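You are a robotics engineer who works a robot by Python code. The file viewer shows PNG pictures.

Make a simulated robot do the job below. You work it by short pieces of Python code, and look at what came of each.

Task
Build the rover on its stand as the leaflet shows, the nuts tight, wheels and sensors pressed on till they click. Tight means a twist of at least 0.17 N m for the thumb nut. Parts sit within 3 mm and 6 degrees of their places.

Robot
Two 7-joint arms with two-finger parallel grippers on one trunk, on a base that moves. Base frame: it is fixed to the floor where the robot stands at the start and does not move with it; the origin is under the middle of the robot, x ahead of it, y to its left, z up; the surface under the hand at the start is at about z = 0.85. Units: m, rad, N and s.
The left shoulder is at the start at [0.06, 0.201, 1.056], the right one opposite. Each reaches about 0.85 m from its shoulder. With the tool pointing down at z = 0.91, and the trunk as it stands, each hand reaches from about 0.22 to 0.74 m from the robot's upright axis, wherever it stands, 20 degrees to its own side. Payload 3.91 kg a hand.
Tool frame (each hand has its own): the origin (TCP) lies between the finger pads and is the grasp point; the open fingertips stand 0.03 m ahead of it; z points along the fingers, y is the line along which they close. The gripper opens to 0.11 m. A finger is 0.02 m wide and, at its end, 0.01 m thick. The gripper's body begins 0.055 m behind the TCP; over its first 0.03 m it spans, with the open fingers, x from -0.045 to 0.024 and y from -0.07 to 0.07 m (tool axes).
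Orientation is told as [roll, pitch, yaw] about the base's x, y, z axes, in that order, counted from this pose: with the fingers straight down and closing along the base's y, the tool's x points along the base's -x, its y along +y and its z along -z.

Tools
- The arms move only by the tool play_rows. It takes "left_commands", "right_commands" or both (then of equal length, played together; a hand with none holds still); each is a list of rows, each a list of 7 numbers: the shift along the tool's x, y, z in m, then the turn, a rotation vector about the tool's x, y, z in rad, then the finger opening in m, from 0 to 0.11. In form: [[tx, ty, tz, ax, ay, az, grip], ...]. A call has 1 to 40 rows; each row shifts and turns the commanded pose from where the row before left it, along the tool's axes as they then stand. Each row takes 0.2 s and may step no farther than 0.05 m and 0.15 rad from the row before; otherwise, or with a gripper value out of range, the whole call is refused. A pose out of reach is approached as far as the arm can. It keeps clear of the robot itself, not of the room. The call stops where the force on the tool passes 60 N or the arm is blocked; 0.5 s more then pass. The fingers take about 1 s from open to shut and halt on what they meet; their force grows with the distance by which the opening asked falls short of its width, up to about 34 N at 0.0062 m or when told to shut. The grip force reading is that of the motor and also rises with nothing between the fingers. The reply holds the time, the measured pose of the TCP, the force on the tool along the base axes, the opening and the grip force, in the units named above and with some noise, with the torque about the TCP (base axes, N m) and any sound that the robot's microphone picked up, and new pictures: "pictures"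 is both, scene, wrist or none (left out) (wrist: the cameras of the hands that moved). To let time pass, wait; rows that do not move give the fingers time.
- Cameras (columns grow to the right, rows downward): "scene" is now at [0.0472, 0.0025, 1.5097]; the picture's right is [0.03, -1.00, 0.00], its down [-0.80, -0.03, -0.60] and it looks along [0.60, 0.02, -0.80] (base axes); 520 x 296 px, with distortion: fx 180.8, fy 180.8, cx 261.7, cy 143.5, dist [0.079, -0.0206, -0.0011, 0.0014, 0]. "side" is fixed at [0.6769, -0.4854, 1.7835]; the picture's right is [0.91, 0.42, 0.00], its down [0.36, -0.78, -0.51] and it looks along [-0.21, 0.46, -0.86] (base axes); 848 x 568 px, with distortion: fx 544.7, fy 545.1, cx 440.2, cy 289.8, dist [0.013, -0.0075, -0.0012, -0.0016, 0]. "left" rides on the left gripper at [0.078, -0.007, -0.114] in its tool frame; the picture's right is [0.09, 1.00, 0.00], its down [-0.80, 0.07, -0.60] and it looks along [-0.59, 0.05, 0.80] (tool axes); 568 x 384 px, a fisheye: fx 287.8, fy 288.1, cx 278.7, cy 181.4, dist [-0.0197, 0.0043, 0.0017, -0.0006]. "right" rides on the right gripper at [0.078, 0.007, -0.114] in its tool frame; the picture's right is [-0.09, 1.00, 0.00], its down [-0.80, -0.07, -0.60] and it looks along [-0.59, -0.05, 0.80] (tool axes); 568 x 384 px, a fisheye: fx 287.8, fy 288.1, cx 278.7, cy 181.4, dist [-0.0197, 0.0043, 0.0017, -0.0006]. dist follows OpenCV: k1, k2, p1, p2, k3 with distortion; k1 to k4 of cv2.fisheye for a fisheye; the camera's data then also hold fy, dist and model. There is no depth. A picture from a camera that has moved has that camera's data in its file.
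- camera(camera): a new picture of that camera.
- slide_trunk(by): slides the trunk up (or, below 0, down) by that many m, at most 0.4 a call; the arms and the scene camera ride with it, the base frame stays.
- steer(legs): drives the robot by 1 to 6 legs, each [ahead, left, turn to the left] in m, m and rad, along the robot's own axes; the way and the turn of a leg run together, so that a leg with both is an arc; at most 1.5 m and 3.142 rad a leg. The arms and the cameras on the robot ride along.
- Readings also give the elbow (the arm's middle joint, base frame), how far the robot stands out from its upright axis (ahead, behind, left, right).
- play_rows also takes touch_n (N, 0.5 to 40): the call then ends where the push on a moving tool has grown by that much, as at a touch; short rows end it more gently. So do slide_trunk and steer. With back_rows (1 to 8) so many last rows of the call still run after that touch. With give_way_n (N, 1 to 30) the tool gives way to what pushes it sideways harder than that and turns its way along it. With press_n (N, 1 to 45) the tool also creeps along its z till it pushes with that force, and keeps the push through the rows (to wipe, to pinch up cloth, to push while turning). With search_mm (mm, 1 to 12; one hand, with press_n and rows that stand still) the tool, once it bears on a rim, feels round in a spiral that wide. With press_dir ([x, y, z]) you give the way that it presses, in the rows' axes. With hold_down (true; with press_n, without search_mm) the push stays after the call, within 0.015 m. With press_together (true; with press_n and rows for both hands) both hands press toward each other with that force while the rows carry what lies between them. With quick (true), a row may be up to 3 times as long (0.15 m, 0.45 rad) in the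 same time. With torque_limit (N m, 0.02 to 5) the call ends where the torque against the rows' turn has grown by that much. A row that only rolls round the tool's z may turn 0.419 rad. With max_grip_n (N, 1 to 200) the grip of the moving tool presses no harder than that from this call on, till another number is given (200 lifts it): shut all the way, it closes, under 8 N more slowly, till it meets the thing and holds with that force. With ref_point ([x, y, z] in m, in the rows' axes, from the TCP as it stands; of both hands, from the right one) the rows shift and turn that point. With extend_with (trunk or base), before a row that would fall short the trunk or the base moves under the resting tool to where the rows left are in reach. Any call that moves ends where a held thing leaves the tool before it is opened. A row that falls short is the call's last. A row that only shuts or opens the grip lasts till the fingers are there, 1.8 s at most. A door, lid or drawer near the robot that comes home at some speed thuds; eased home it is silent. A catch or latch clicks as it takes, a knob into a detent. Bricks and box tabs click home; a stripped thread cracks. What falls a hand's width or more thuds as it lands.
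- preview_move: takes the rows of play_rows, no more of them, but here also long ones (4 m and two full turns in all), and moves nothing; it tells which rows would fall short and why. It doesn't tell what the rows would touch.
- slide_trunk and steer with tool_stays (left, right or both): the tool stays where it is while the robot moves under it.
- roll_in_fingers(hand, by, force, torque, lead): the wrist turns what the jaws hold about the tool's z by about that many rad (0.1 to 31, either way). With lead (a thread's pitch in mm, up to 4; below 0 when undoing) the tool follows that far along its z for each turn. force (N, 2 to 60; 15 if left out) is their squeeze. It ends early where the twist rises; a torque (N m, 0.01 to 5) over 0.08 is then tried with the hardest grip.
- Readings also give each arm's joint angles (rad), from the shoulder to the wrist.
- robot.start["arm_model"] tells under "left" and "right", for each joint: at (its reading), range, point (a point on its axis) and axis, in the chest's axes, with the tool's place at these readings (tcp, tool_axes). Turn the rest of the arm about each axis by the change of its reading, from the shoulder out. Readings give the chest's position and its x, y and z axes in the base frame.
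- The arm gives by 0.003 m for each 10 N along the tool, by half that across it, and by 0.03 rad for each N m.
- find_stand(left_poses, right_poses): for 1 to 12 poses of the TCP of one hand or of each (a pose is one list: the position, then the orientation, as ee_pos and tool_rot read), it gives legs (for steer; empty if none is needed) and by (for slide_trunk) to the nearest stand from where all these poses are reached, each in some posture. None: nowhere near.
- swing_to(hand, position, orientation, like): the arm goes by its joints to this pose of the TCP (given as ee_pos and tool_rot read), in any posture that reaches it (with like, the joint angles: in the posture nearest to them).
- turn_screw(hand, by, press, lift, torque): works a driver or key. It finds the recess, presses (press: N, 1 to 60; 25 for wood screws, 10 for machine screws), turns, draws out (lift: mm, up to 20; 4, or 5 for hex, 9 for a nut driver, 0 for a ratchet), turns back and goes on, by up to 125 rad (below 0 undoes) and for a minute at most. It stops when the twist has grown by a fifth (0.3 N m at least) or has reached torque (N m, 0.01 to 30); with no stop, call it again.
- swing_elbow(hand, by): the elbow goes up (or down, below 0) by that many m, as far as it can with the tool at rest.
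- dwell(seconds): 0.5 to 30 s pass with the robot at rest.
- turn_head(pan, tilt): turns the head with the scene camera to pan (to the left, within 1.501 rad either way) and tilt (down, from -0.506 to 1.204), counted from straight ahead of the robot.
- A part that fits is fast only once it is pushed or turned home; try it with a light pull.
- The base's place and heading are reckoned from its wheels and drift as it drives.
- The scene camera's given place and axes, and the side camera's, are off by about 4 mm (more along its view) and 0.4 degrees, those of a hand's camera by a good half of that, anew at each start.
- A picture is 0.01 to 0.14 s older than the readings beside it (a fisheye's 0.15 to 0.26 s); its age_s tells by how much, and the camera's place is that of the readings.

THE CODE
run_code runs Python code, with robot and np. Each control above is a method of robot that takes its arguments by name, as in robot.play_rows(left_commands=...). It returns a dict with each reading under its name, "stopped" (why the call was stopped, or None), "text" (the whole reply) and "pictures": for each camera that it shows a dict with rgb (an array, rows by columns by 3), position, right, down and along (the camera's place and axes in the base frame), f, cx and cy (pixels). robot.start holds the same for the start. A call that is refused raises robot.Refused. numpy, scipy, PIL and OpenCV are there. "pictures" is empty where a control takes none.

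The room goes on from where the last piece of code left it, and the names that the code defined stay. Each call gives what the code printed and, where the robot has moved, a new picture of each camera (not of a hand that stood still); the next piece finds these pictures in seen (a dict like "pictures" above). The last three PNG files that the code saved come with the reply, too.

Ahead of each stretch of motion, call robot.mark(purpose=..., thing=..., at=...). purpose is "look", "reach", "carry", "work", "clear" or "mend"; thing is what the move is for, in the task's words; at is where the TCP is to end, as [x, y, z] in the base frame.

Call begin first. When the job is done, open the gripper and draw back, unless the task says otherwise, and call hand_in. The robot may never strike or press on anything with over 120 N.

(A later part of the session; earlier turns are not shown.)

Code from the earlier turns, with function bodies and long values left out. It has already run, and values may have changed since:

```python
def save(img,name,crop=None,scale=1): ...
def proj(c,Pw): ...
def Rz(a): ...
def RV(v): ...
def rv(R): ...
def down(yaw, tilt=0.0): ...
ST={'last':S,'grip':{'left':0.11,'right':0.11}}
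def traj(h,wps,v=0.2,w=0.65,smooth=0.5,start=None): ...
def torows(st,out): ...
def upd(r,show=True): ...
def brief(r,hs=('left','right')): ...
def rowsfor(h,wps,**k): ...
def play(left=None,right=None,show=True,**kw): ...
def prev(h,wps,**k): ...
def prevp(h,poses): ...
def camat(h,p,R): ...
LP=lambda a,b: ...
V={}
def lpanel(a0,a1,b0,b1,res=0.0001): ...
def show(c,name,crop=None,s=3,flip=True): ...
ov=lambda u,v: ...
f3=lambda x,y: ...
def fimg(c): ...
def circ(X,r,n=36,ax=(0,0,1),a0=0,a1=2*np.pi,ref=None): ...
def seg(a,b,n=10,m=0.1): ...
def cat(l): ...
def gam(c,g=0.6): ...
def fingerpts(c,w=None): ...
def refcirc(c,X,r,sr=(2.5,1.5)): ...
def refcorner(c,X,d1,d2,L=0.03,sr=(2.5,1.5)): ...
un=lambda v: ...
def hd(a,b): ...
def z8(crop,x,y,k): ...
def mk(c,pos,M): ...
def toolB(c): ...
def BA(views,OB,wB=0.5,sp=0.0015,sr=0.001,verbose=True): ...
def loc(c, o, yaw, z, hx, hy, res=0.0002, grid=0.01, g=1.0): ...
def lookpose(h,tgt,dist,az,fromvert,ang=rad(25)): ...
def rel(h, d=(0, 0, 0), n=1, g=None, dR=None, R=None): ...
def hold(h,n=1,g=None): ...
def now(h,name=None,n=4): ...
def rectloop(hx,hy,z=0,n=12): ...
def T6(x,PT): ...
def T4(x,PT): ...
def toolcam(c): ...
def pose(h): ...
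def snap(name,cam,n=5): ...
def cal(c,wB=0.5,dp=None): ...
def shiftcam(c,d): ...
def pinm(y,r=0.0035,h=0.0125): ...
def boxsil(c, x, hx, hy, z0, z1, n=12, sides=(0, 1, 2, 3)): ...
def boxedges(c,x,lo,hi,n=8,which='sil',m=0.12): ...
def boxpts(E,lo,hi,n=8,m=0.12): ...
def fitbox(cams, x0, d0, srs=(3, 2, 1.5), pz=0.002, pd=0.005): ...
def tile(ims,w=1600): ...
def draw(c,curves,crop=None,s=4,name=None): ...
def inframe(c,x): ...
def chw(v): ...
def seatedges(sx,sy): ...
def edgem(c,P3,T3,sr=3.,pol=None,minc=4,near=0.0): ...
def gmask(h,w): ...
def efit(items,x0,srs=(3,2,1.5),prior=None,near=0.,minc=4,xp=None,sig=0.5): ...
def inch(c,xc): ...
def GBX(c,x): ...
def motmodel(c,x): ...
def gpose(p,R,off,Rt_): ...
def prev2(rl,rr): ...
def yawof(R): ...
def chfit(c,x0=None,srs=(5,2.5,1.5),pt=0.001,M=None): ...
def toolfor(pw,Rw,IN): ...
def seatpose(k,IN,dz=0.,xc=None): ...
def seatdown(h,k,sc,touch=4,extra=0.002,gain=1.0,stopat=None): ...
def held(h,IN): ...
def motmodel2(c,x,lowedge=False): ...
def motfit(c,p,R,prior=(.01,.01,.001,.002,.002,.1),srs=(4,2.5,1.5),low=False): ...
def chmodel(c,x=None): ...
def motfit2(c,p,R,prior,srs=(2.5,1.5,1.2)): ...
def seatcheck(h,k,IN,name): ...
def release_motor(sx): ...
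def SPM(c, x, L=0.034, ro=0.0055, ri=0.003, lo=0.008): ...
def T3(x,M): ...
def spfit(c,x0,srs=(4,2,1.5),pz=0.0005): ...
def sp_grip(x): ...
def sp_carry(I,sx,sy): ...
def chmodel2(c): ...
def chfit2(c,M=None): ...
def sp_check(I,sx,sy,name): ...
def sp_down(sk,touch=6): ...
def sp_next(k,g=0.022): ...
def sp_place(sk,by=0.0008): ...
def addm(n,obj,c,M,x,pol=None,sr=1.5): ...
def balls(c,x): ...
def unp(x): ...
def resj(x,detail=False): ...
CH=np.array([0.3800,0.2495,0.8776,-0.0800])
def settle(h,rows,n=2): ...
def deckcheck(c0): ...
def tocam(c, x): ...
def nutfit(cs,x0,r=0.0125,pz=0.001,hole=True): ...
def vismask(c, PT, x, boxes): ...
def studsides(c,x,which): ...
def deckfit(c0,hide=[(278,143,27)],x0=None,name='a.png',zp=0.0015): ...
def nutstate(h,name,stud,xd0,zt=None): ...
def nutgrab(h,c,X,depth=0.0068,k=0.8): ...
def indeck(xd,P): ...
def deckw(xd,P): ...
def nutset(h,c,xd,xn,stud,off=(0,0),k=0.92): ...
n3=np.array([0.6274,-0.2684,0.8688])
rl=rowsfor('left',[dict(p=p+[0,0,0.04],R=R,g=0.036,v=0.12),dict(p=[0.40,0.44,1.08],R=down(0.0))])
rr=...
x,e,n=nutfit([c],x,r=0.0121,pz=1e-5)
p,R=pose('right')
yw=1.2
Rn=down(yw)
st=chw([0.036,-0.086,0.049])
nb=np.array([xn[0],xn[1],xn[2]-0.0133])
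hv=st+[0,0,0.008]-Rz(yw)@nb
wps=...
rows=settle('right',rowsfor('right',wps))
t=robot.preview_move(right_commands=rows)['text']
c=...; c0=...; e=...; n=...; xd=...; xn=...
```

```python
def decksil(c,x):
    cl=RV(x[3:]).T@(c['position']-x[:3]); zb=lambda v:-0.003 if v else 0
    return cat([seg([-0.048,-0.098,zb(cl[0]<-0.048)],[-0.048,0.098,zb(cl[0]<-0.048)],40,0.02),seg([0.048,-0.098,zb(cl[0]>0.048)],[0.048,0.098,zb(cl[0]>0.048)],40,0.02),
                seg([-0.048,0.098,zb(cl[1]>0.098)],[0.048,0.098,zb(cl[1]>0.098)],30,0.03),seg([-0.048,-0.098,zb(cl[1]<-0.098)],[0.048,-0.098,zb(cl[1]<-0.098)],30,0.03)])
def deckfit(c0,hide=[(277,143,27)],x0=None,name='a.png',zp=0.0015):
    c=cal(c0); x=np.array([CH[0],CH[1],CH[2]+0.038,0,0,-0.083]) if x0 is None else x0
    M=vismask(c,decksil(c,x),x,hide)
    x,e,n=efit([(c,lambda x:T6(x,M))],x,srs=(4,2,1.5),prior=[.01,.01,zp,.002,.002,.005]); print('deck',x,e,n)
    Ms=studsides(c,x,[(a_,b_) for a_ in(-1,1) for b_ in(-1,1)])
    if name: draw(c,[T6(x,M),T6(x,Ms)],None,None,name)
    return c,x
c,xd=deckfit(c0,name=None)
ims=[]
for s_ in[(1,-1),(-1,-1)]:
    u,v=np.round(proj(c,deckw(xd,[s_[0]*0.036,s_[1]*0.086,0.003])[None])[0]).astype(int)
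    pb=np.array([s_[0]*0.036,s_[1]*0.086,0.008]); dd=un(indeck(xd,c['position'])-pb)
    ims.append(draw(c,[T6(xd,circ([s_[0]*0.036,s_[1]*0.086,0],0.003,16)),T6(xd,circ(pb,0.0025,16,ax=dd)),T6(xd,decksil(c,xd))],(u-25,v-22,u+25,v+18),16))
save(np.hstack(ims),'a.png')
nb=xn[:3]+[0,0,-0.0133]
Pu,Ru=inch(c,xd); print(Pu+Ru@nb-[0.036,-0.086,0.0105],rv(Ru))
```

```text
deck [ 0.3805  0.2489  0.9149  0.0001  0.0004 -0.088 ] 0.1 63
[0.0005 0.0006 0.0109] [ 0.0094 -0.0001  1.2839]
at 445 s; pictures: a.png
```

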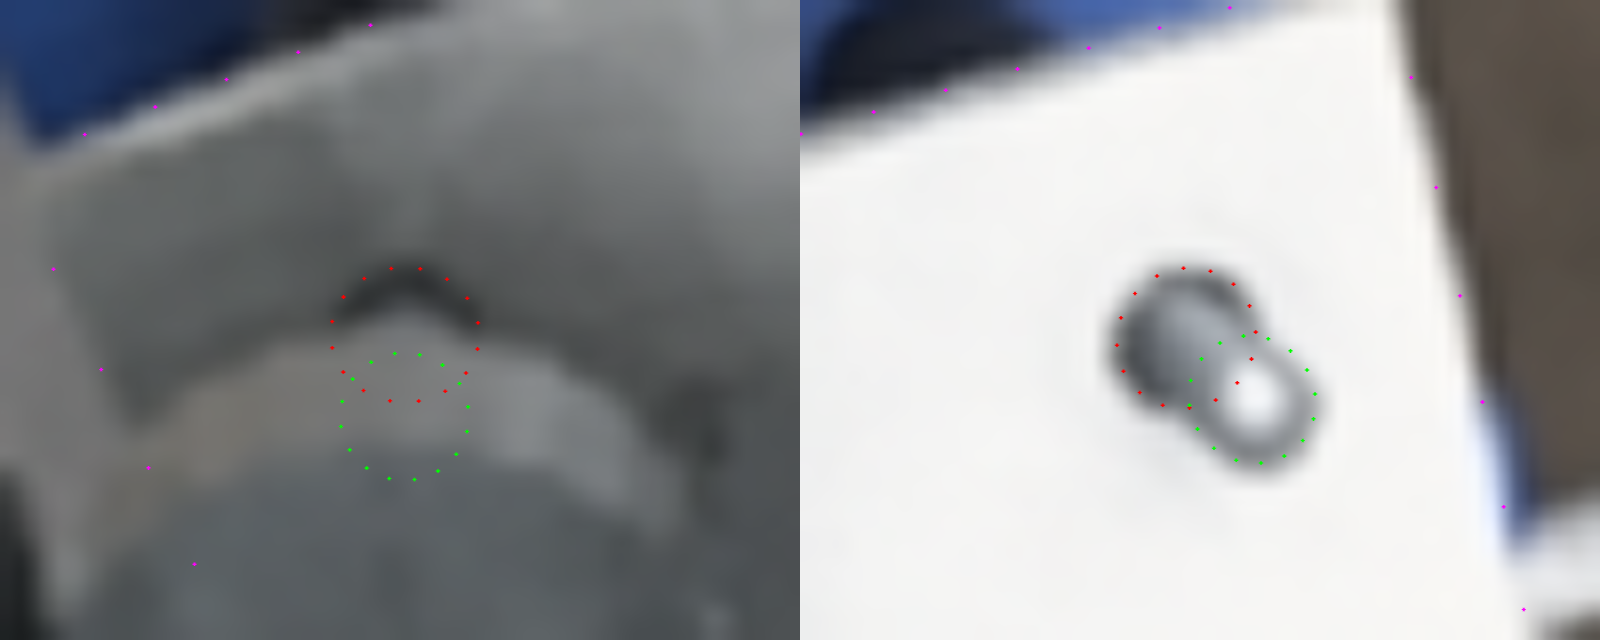

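```python
c,xd,xn=nutset('right',c,xd,xn,(1,-1),(0,0.0003))
print('tip above deck',indeck(xd,c['P'])[2]-0.03)
```

```text
err [ 0.0007 -0.      0.0109] tilt [-0.0071 -0.0051  0.    ]
t 446.7 stopped: stopped in row 8 (right hand): the force on the tool changed by as much as was asked; the commanded pose now lies on the row's line, as far along as the tool got
  r p [0.4085, 0.1602, 0.9615] rot [-0.003, 0.001, 1.197] F [1.3, 0.4, 0.5] M [0.01, -0.03, 0.0] w 0.0222 gf 33.8
  > right joints allow a turn about the tool's z of: [4.014, -3.142]
  > stopped in row 8 (right hand): the force on the tool changed by as much as was asked; the commanded pose now lies on the row's line, as far along as the tool got
deck [ 0.38    0.2495  0.9154  0.0004  0.0005 -0.0868] 0.1 57
[-0.      0.0001 -0.0242  0.0119  0.0028] 0.12 35
now [ 0.0007 -0.     -0.0019] [-0.0043 -0.001   1.2828]
tip above deck 0.01614899734819846
at 447 s; pictures: scene, right, side, a.png
```

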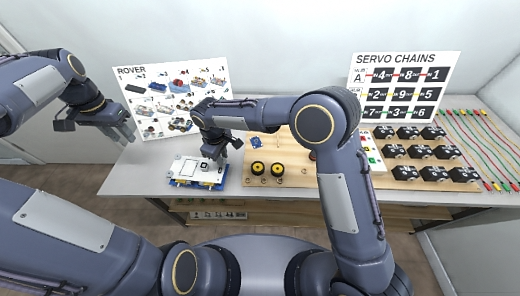

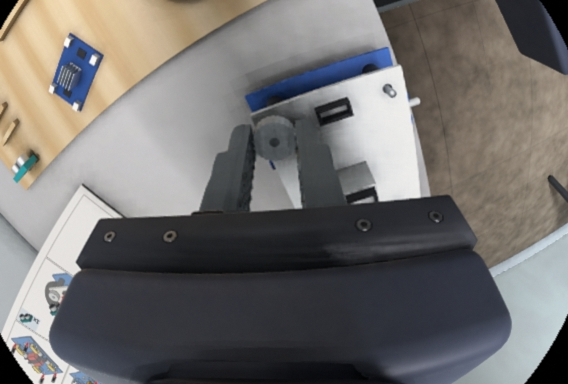

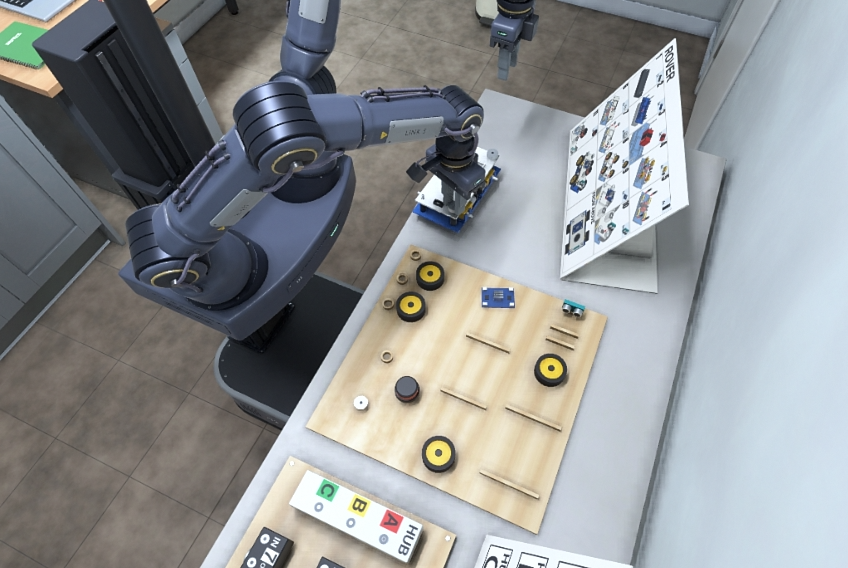

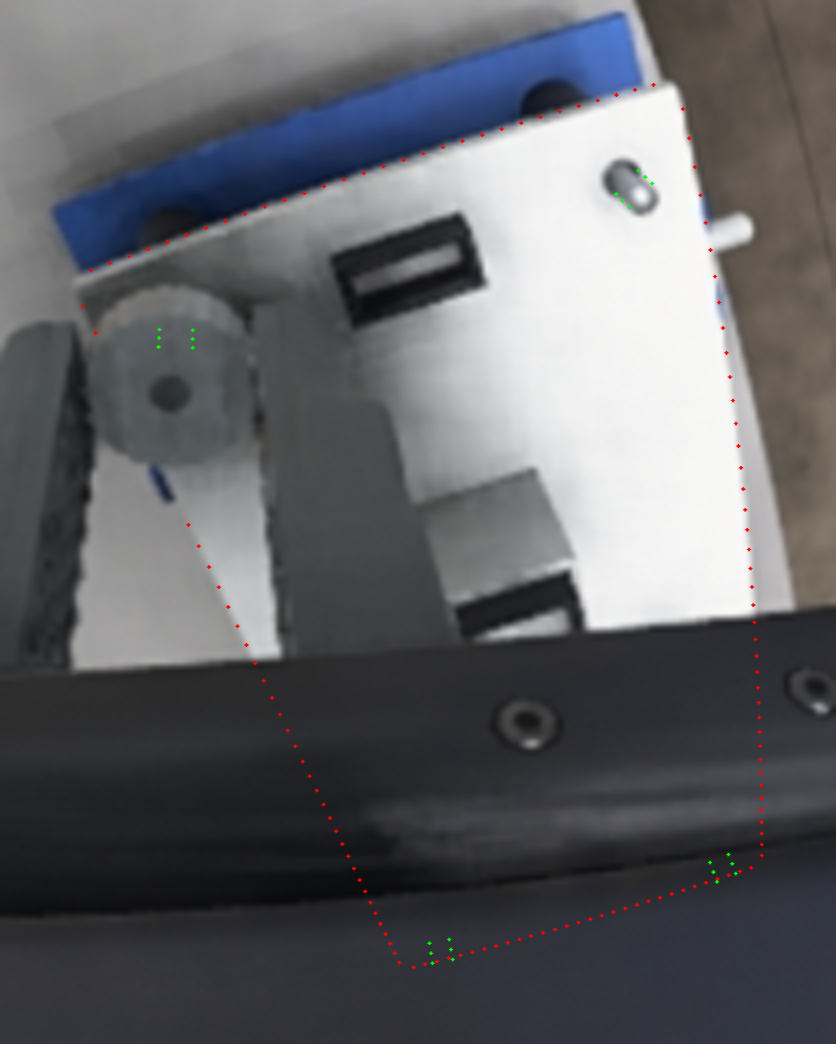

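```python
r=play(right=rel('right',[0,0,-0.0075],5),touch_n=8)
r=robot.dwell(seconds=0.5); upd(r)
c0=snap('tmp','right'); c,xd=deckfit(c0,x0=xd); tl=toolcam(c0); xn,e,n=nutfit([tl],xn[:3],r=0.0121,pz=1e-5); print(xn,e,n)
Pu,Ru=inch(c,xd); print('now',Pu+Ru@(xn[:3]+[0,0,-0.0133])-[0.036,-0.086,0.0105],rv(Ru))
```

```text
t 448.0 stopped: None
  r p [0.4102, 0.1604, 0.9564] rot [-0.002, -0.001, 1.195] F [0.0, 1.9, 3.9] M [0.0, 0.04, -0.02] w 0.0222 gf 34.2
  > right joints allow a turn about the tool's z of: [4.014, -3.142]
t 448.5 stopped: None
  l p [0.4009, 0.4409, 1.0777] rot [-0.004, -0.001, -0.006] F [-0.3, 0.0, 0.0] M [0.02, 0.01, 0.0] w 0.036 gf 0.0
  r p [0.4102, 0.1604, 0.9564] rot [-0.002, -0.001, 1.195] F [-0.4, 2.0, 4.1] M [0.02, -0.01, -0.02] w 0.0222 gf 34.2
  > left_mean force: [0.02, 0.01, 0.36]
  > right_mean force: [0.15, 1.88, 3.91]
deck [ 0.381   0.2493  0.9153  0.0004  0.0005 -0.0871] 0.09 51
[-0.      0.0001 -0.0242  0.012   0.0028] 0.12 29
now [ 0.0002  0.0004 -0.007 ] [-0.0018 -0.0029  1.2825]
at 449 s; pictures: scene, right, side, a.png
```

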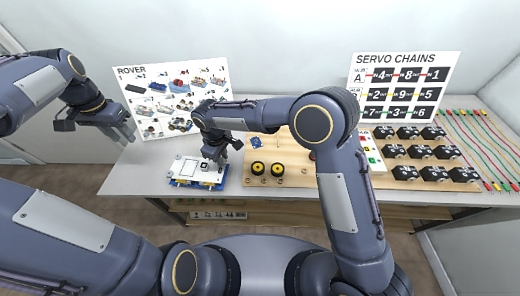

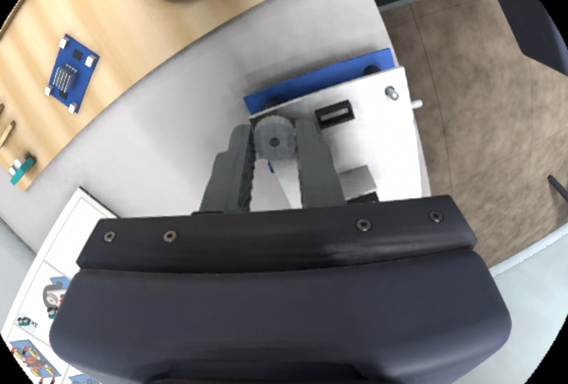

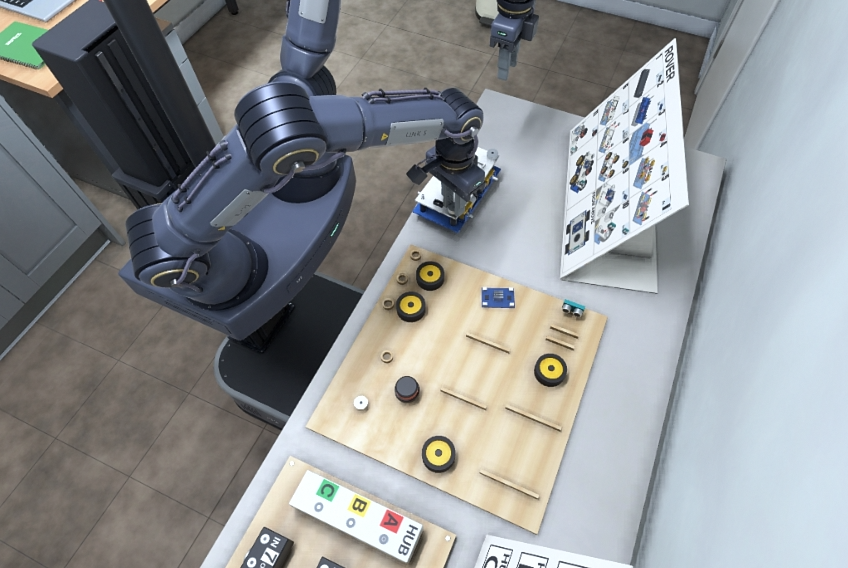

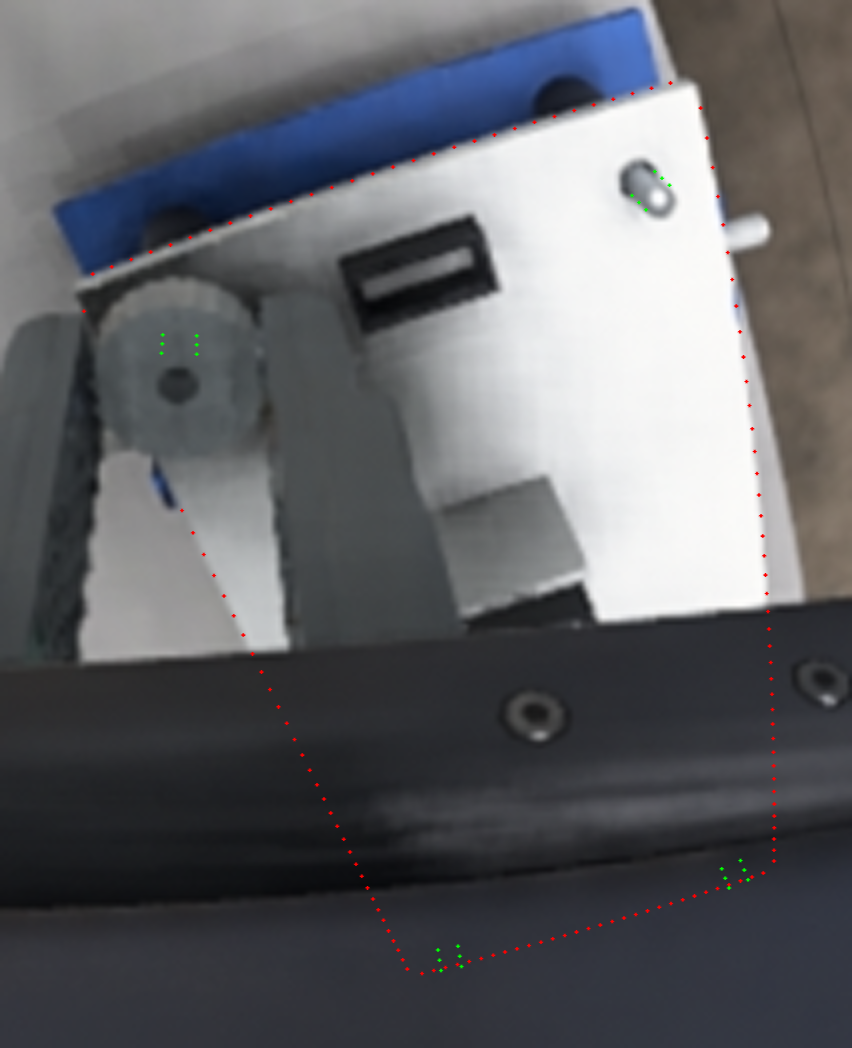

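```python
p,R=pose('right')
robot.mark(purpose='work',thing='thumb nut',at=[float(p[0]),float(p[1]),float(p[2]-0.003)])
r=play(right=rel('right',[0,0.0003,0.001],1))
r=robot.roll_in_fingers(hand='right',by=31,force=15,torque=0.25,lead=0.8); upd(r); ST['grip']['right']=float(r['right_width'])
print(r['right_joint angles'])
def nutchk(h,name,studs):
    c0=snap(name,h); c,xd=deckfit(c0,name='b.png',zp=0.001); tl=toolcam(c0)
    xn,e,n=efit([(tl,lambda x:circ(x[:3],0.01205,36)),(tl,lambda x:circ(x[:3],0.0028,12))],[0,0,-0.024],srs=(2.5,1.5),prior=[.01,.01,.002]); print('in hand',xn,e,n)
    for s_ in studs:
        xx,e,n=efit([(c,lambda x:circ(x[:3],0.01205,36)),(c,lambda x:circ(x[:3],0.0028,12))],deckw(xd,[s_[0]*0.036,s_[1]*0.086,0.0135]),srs=(2.5,1.5),prior=[.01,.01,.003]); print(s_,indeck(xd,xx),e,n)
    print('tip above deck',indeck(xd,c['P'])[2]-0.03)
    draw(tl,[circ(xn,0.01205,12)],(200,80,360,200),6,'a.png')
    return c,xd,xn
c,xd,xn=nutchk('right','R19',[(1,-1)])
```

```text
t 448.9 stopped: None
  r p [0.4102, 0.1604, 0.9564] rot [-0.001, -0.001, 1.195] F [0.2, 2.2, 1.2] M [0.07, 0.03, 0.0] w 0.0222 gf 33.8
  > right joints allow a turn about the tool's z of: [4.014, -3.142]
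t 517.0 stopped: None
  l p [0.401, 0.4409, 1.0777] rot [-0.004, -0.001, -0.006] F [0.8, 0.3, 0.7] M [0.0, 0.0, 0.0] w 0.036 gf 0.0
  r p [0.4097, 0.1615, 0.9542] rot [-0.005, 0.007, -2.481] F [0.0, 0.2, -0.7] M [0.02, 0.0, -0.03] w 0.0357 gf 0.1
  > left_mean force: [0.29, -0.01, 0.07]
  > right_mean force: [0.29, -0.01, -0.32]
  > fingers rolled: 22.515
  > strokes: 8
[-1.22, 1.11, -0.71, 1.335, 0.424, 1.124, 3.011]
deck [ 0.381   0.2504  0.916  -0.0007  0.0009 -0.0853] 0.11 74
in hand [ 0.0006 -0.     -0.0256] 0.19 46
(1, -1) [ 0.0353 -0.0865  0.0121] 0.18 46
tip above deck 0.00801391657572207
at 517 s; pictures: scene, right, side, b.png, a.png
```

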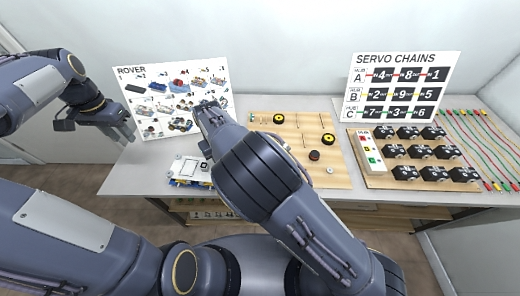

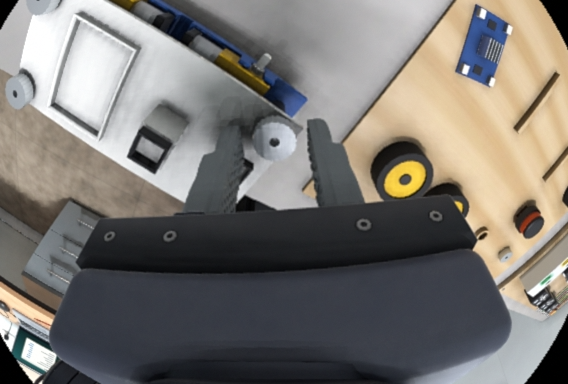

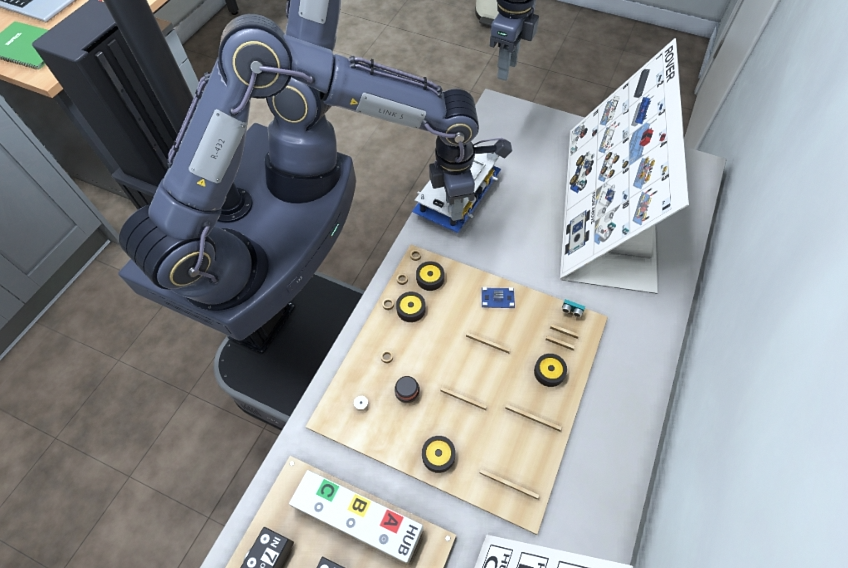

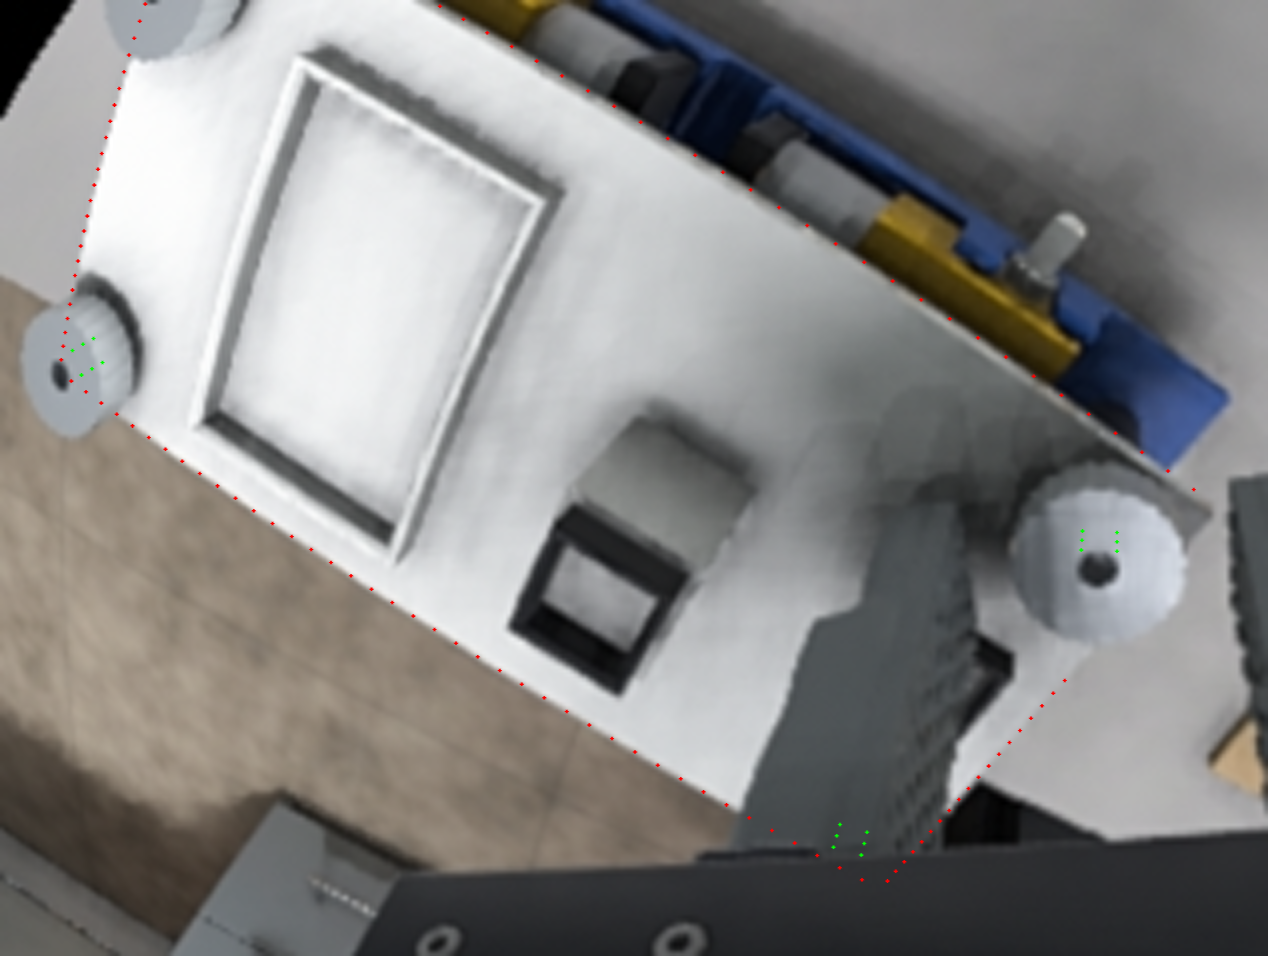

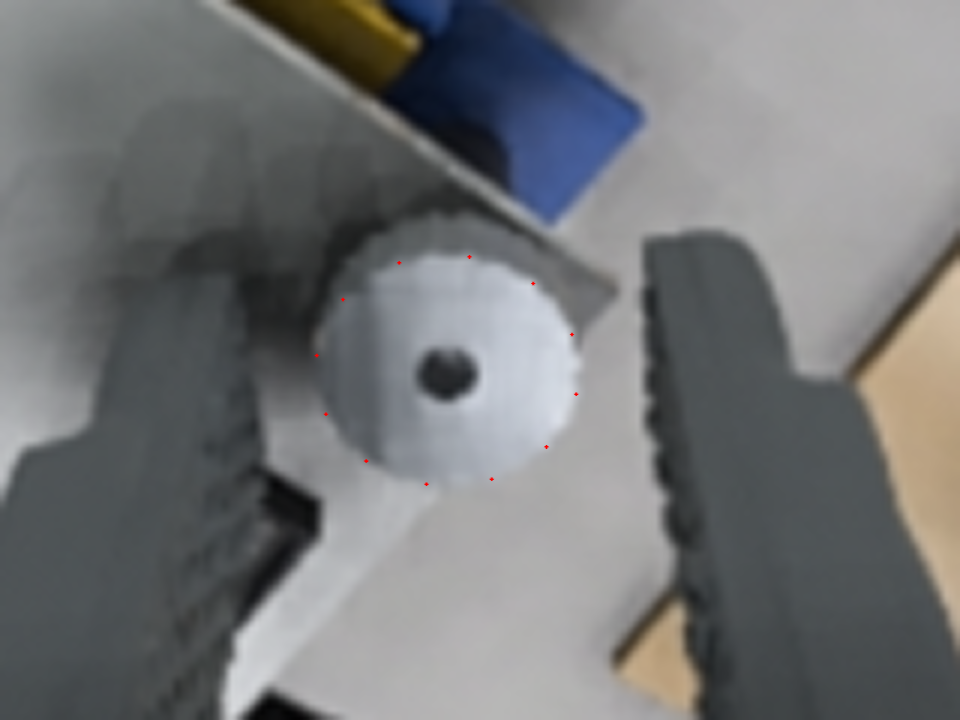

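```python
r=robot.roll_in_fingers(hand='right',by=12,force=15,torque=0.25,lead=0.8); upd(r); ST['grip']['right']=float(r['right_width'])
print(r['right_joint angles'])
c,xd,xn=nutchk('right','R20',[(1,-1)])
```

```text
t 549.9 stopped: the twist at the wrist rose to the torque asked for
  l p [0.401, 0.4408, 1.0777] rot [-0.004, -0.001, -0.006] F [0.1, -1.9, -0.9] M [-0.03, 0.06, 0.02] w 0.036 gf 0.1
  r p [0.4092, 0.1612, 0.9549] rot [0.002, 0.002, -0.919] F [-0.3, 0.7, -0.8] M [0.02, 0.02, -0.01] w 0.0367 gf 0.1
  > left_mean force: [-0.04, 0.02, -0.01]
  > right_mean force: [0.28, 0.1, 0.09]
  > fingers rolled: 4.555
  > strokes: 4
  > stopped: the twist at the wrist rose to the torque asked for
[-1.026, 1.012, -0.346, 1.33, 0.061, 1.08, 1.684]
deck [ 0.3804  0.2498  0.9155  0.0001  0.0002 -0.0852] 0.04 44
in hand [ 0.0004  0.0001 -0.026 ] 0.17 41
(1, -1) [ 0.0363 -0.086   0.0126] 0.2 44
tip above deck 0.00912831114100151
at 550 s; pictures: scene, right, side, b.png, a.png
```

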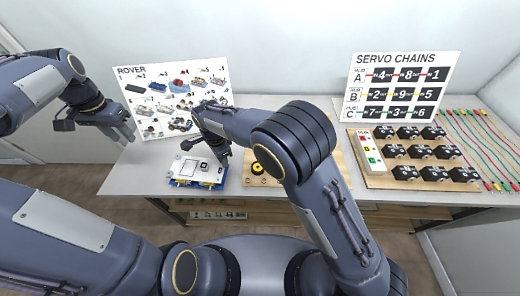

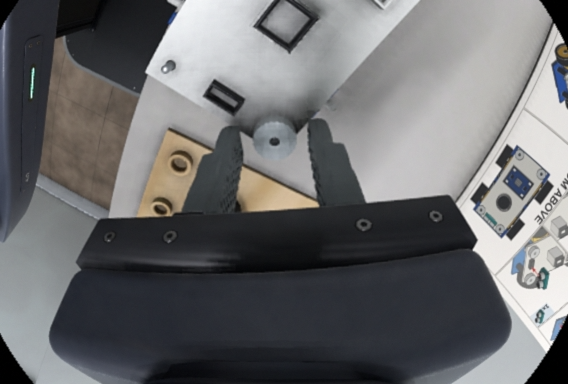

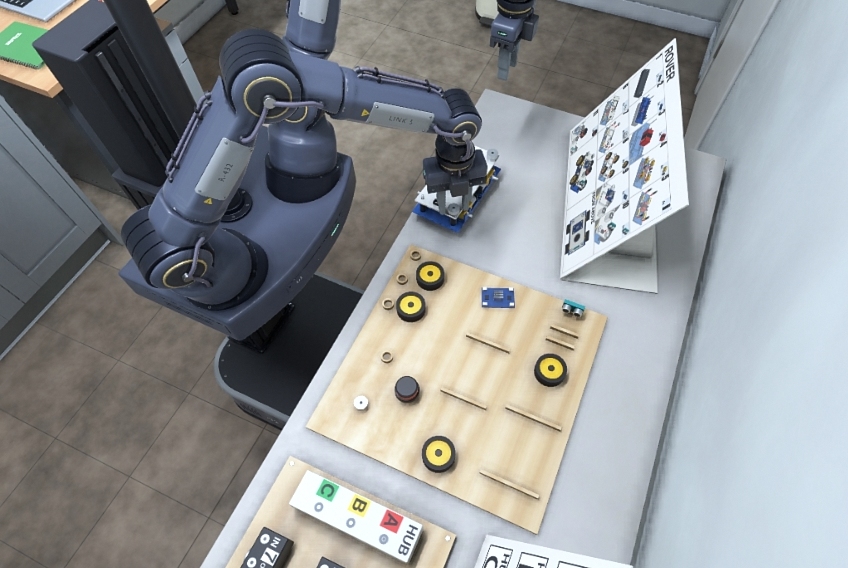

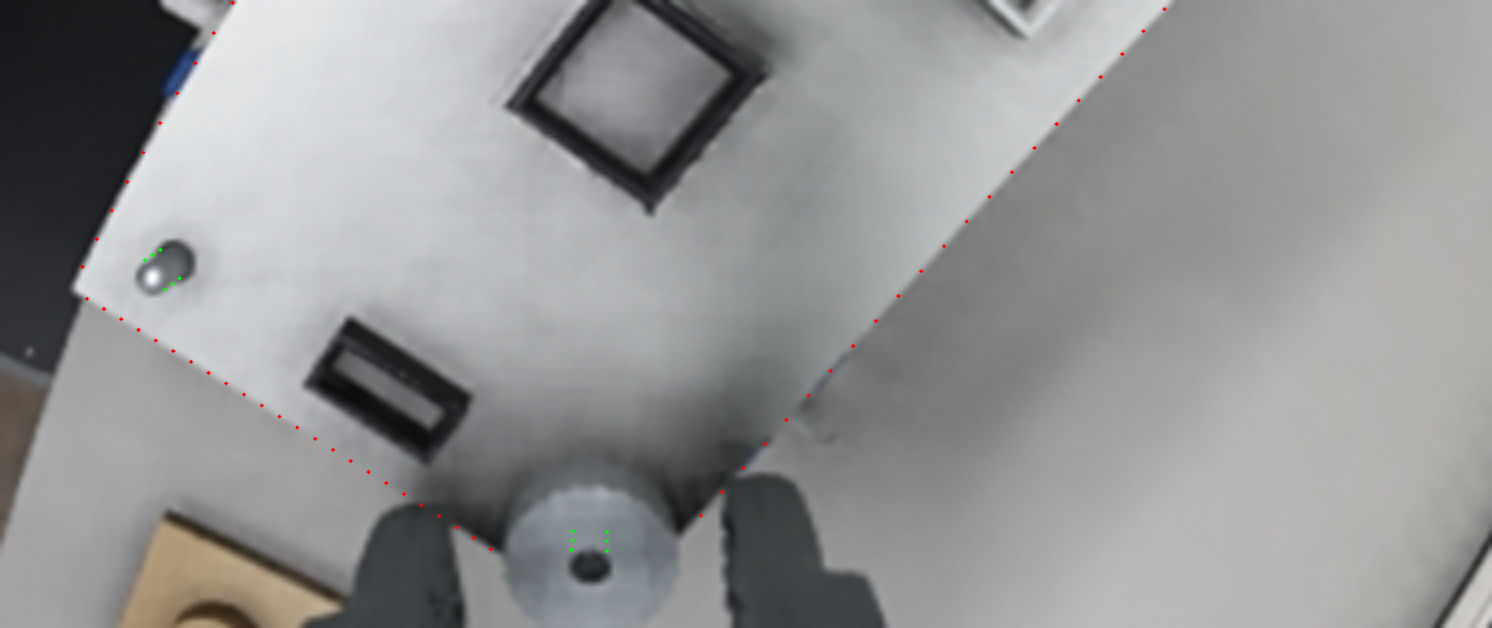

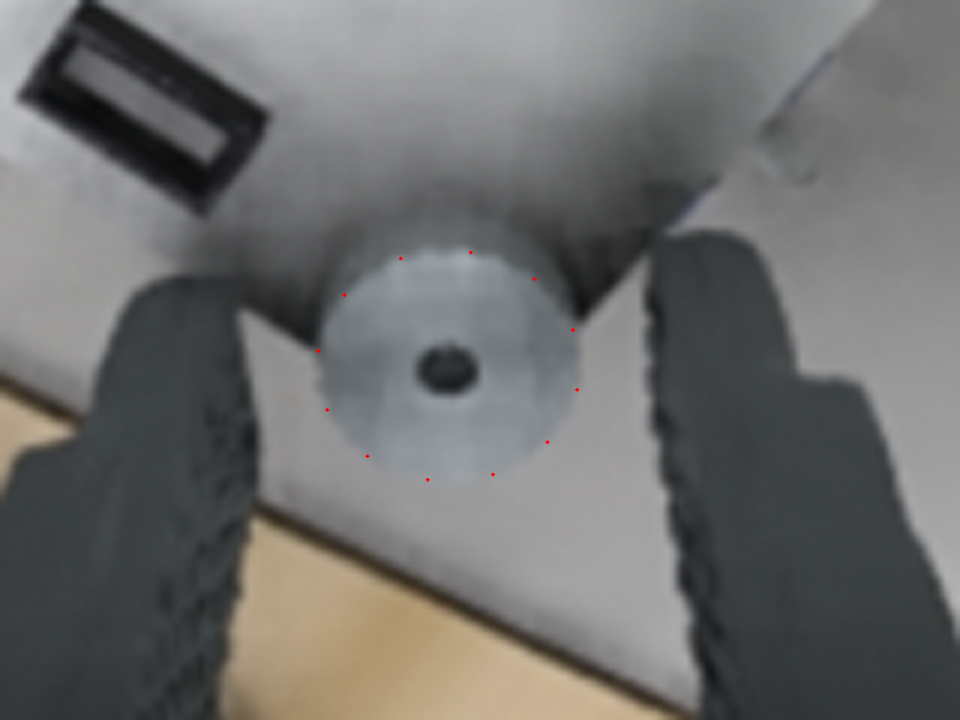

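```python
p,R=pose('right')
n4=np.array([0.4196,-0.255,0.8688]); hv=n4+[0,0,0.030+0.016]
robot.mark(purpose='reach',thing='thumb nut',at=[0.4196,-0.255,0.893])
wps=[dict(p=p+[0,0,0.03],R=R,g=0.036,v=0.12),dict(p=[0.415,-0.05,1.0],R=down(-0.2)),dict(p=hv+[0,0.02,0.05],R=down(0.3)),dict(p=hv+[0,0,0.02],v=0.15),dict(p=hv,v=0.08)]
rows=settle('right',rowsfor('right',wps)); t=robot.preview_move(right_commands=rows)['text']; print(t)
if 'short' not in t:
    r=play(right=rows)
    c0=snap('R21','right'); c=cal(c0)
    x,e,n=efit([(c,lambda x:circ(x[:3],0.01205,36))],n4,srs=(6,3,1.5),prior=[.01,.01,1e-5]); x,e,n=nutfit([c],x,r=0.0121,pz=1e-5); print(x,e,n,x[:3]-c['P'])
    draw(c,[circ(x[:3],x[3],18),circ(x[:3],x[4],6)],(200,60,460,220),5,'a.png');
```

```text
every row is in reach
t 553.8 stopped: None
  r p [0.4216, -0.2567, 0.916] rot [0.002, 0.0, 0.306] F [0.3, -0.1, 0.3] M [0.01, -0.01, -0.01] w 0.0367 gf 0.1
  > left_mean force: [-0.19, -0.19, -0.03]
  > right_mean force: [0.13, -0.13, -0.41]
  > right joints allow a turn about the tool's z of: [4.363, -3.142]
[ 0.4204 -0.2544  0.8688  0.0121  0.0027] 0.09 48 [-0.0012  0.002  -0.0467]
at 554 s; pictures: scene, right, side, a.png
```

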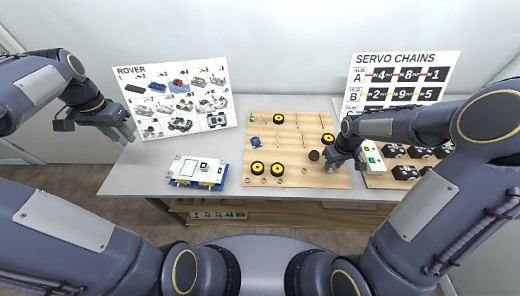

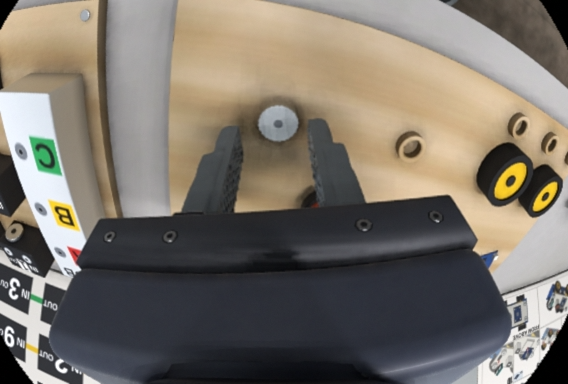

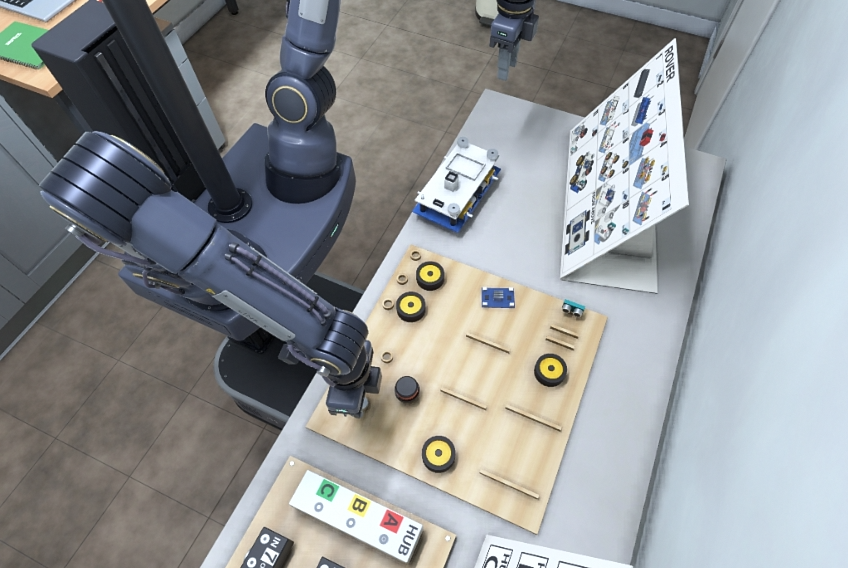

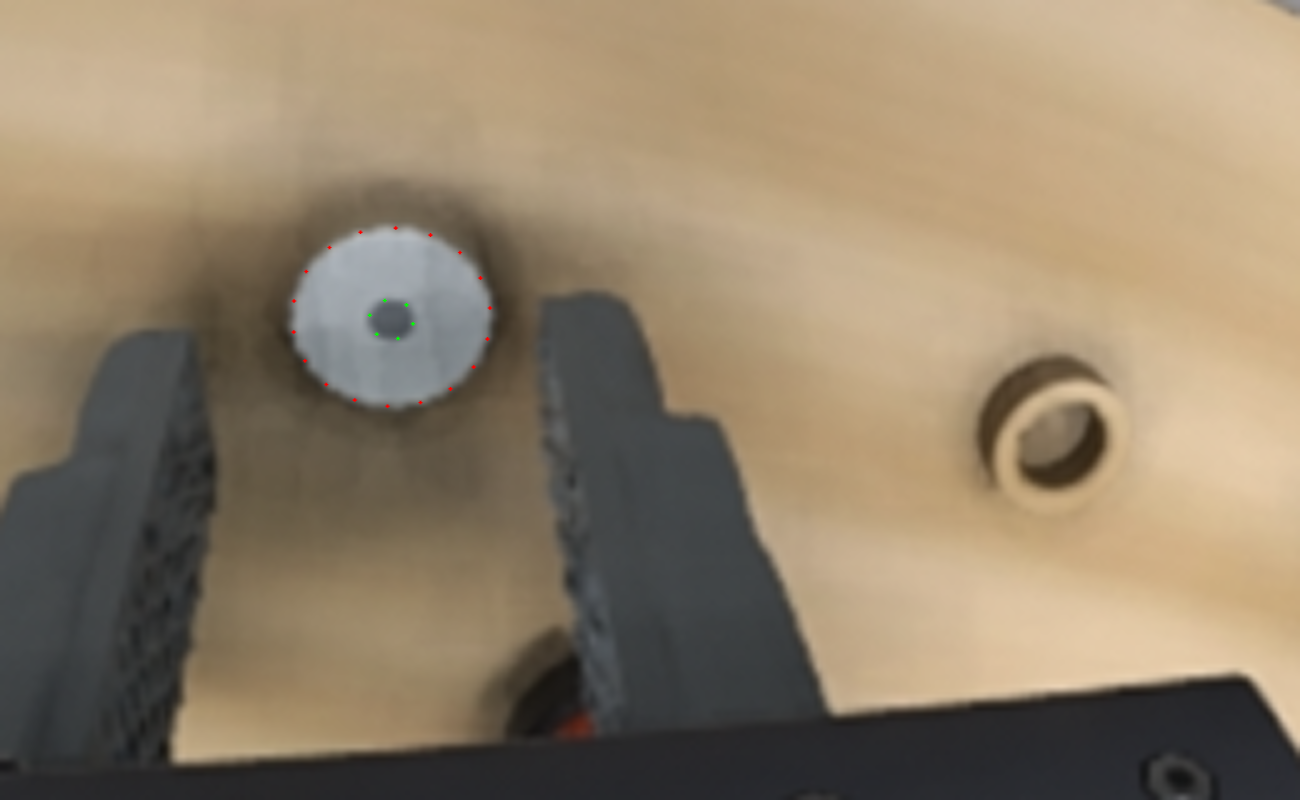

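```python
xn=nutgrab('right',c,x[:3],depth=0.0063)
assert 0.021<ST['last']['right_width']<0.025
p,R=pose('right'); yw=1.3; Rn=down(yw)
st=chw([-0.036,-0.086,0.049]); nb=np.array([xn[0],xn[1],xn[2]-0.0133])
hv=st+[0,0,0.007]-Rz(yw)@nb; print(hv)
robot.mark(purpose='carry',thing='thumb nut',at=[float(hv[0]),float(hv[1]),float(hv[2]-0.014)])
wps=[dict(p=p+[0,0,0.05],R=R,v=0.15),dict(p=[0.385,-0.08,0.99],R=down(0.75)),dict(p=hv+[0.005,-0.04,0.022],R=Rn),dict(p=hv+[0,0,0.012],v=0.12),dict(p=hv,v=0.05)]
rows=settle('right',rowsfor('right',wps)); t=robot.preview_move(right_commands=rows)['text']; print(t)
if 'short' not in t:
    r=play(right=rows)
    c0=snap('R22','right')
    c,xd=deckfit(c0)
    tl=toolcam(c0); xn,e,n=nutfit([tl],xn[:3],r=0.0121,pz=1e-5); print(xn,e,n)
    Pu,Ru=inch(c,xd); print(Pu+Ru@(xn[:3]+[0,0,-0.0133])-[-0.036,-0.086,0.0105],rv(Ru))
    xx,e,n=efit([(c,lambda x:circ(x[:3],0.01205,36)),(c,lambda x:circ(x[:3],0.0028,12))],deckw(xd,[0.036,-0.086,0.013]),srs=(2.5,1.5),prior=[.01,.01,.0001]); print('nut3',indeck(xd,xx),e,n)
```

```text
d [-0.0012  0.002  -0.023 ]
t 555.5 stopped: None
  r p [0.42, -0.2527, 0.8915] rot [0.002, -0.001, 0.305] F [-0.1, 0.1, 0.8] M [-0.01, 0.0, -0.03] w 0.0222 gf 34.5
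  > left_mean force: [-0.14, 0.12, 0.03]
  > right_mean force: [0.03, 0.14, 0.1]
  > right joints allow a turn about the tool's z of: [4.363, -3.316]
in hand [-0.0001  0.     -0.0237  0.0121  0.0028] 0.09 35 P [ 0.4198 -0.2533  0.892 ]
[0.3373 0.1668 0.9706]
every row is in reach
t 559.4 stopped: None
  r p [0.3378, 0.1675, 0.9701] rot [0.0, 0.003, 1.297] F [-0.4, -0.1, -0.3] M [0.01, 0.01, 0.0] w 0.0222 gf 34.5
  > left_mean force: [0.1, -0.28, -0.17]
  > right_mean force: [-0.47, 0.1, 0.2]
  > right joints allow a turn about the tool's z of: [4.014, -3.316]
deck [ 0.3799  0.2495  0.9159  0.0001 -0.0001 -0.0835] 0.08 41
[-0.0001  0.0001 -0.0237  0.012   0.0028] 0.1 30
[0.0003 0.0002 0.0056] [-0.0028  0.0033  1.3808]
nut3 [ 0.0362 -0.0855  0.013 ] 0.12 47
at 559 s; pictures: scene, right, side, b.png, a.png
```

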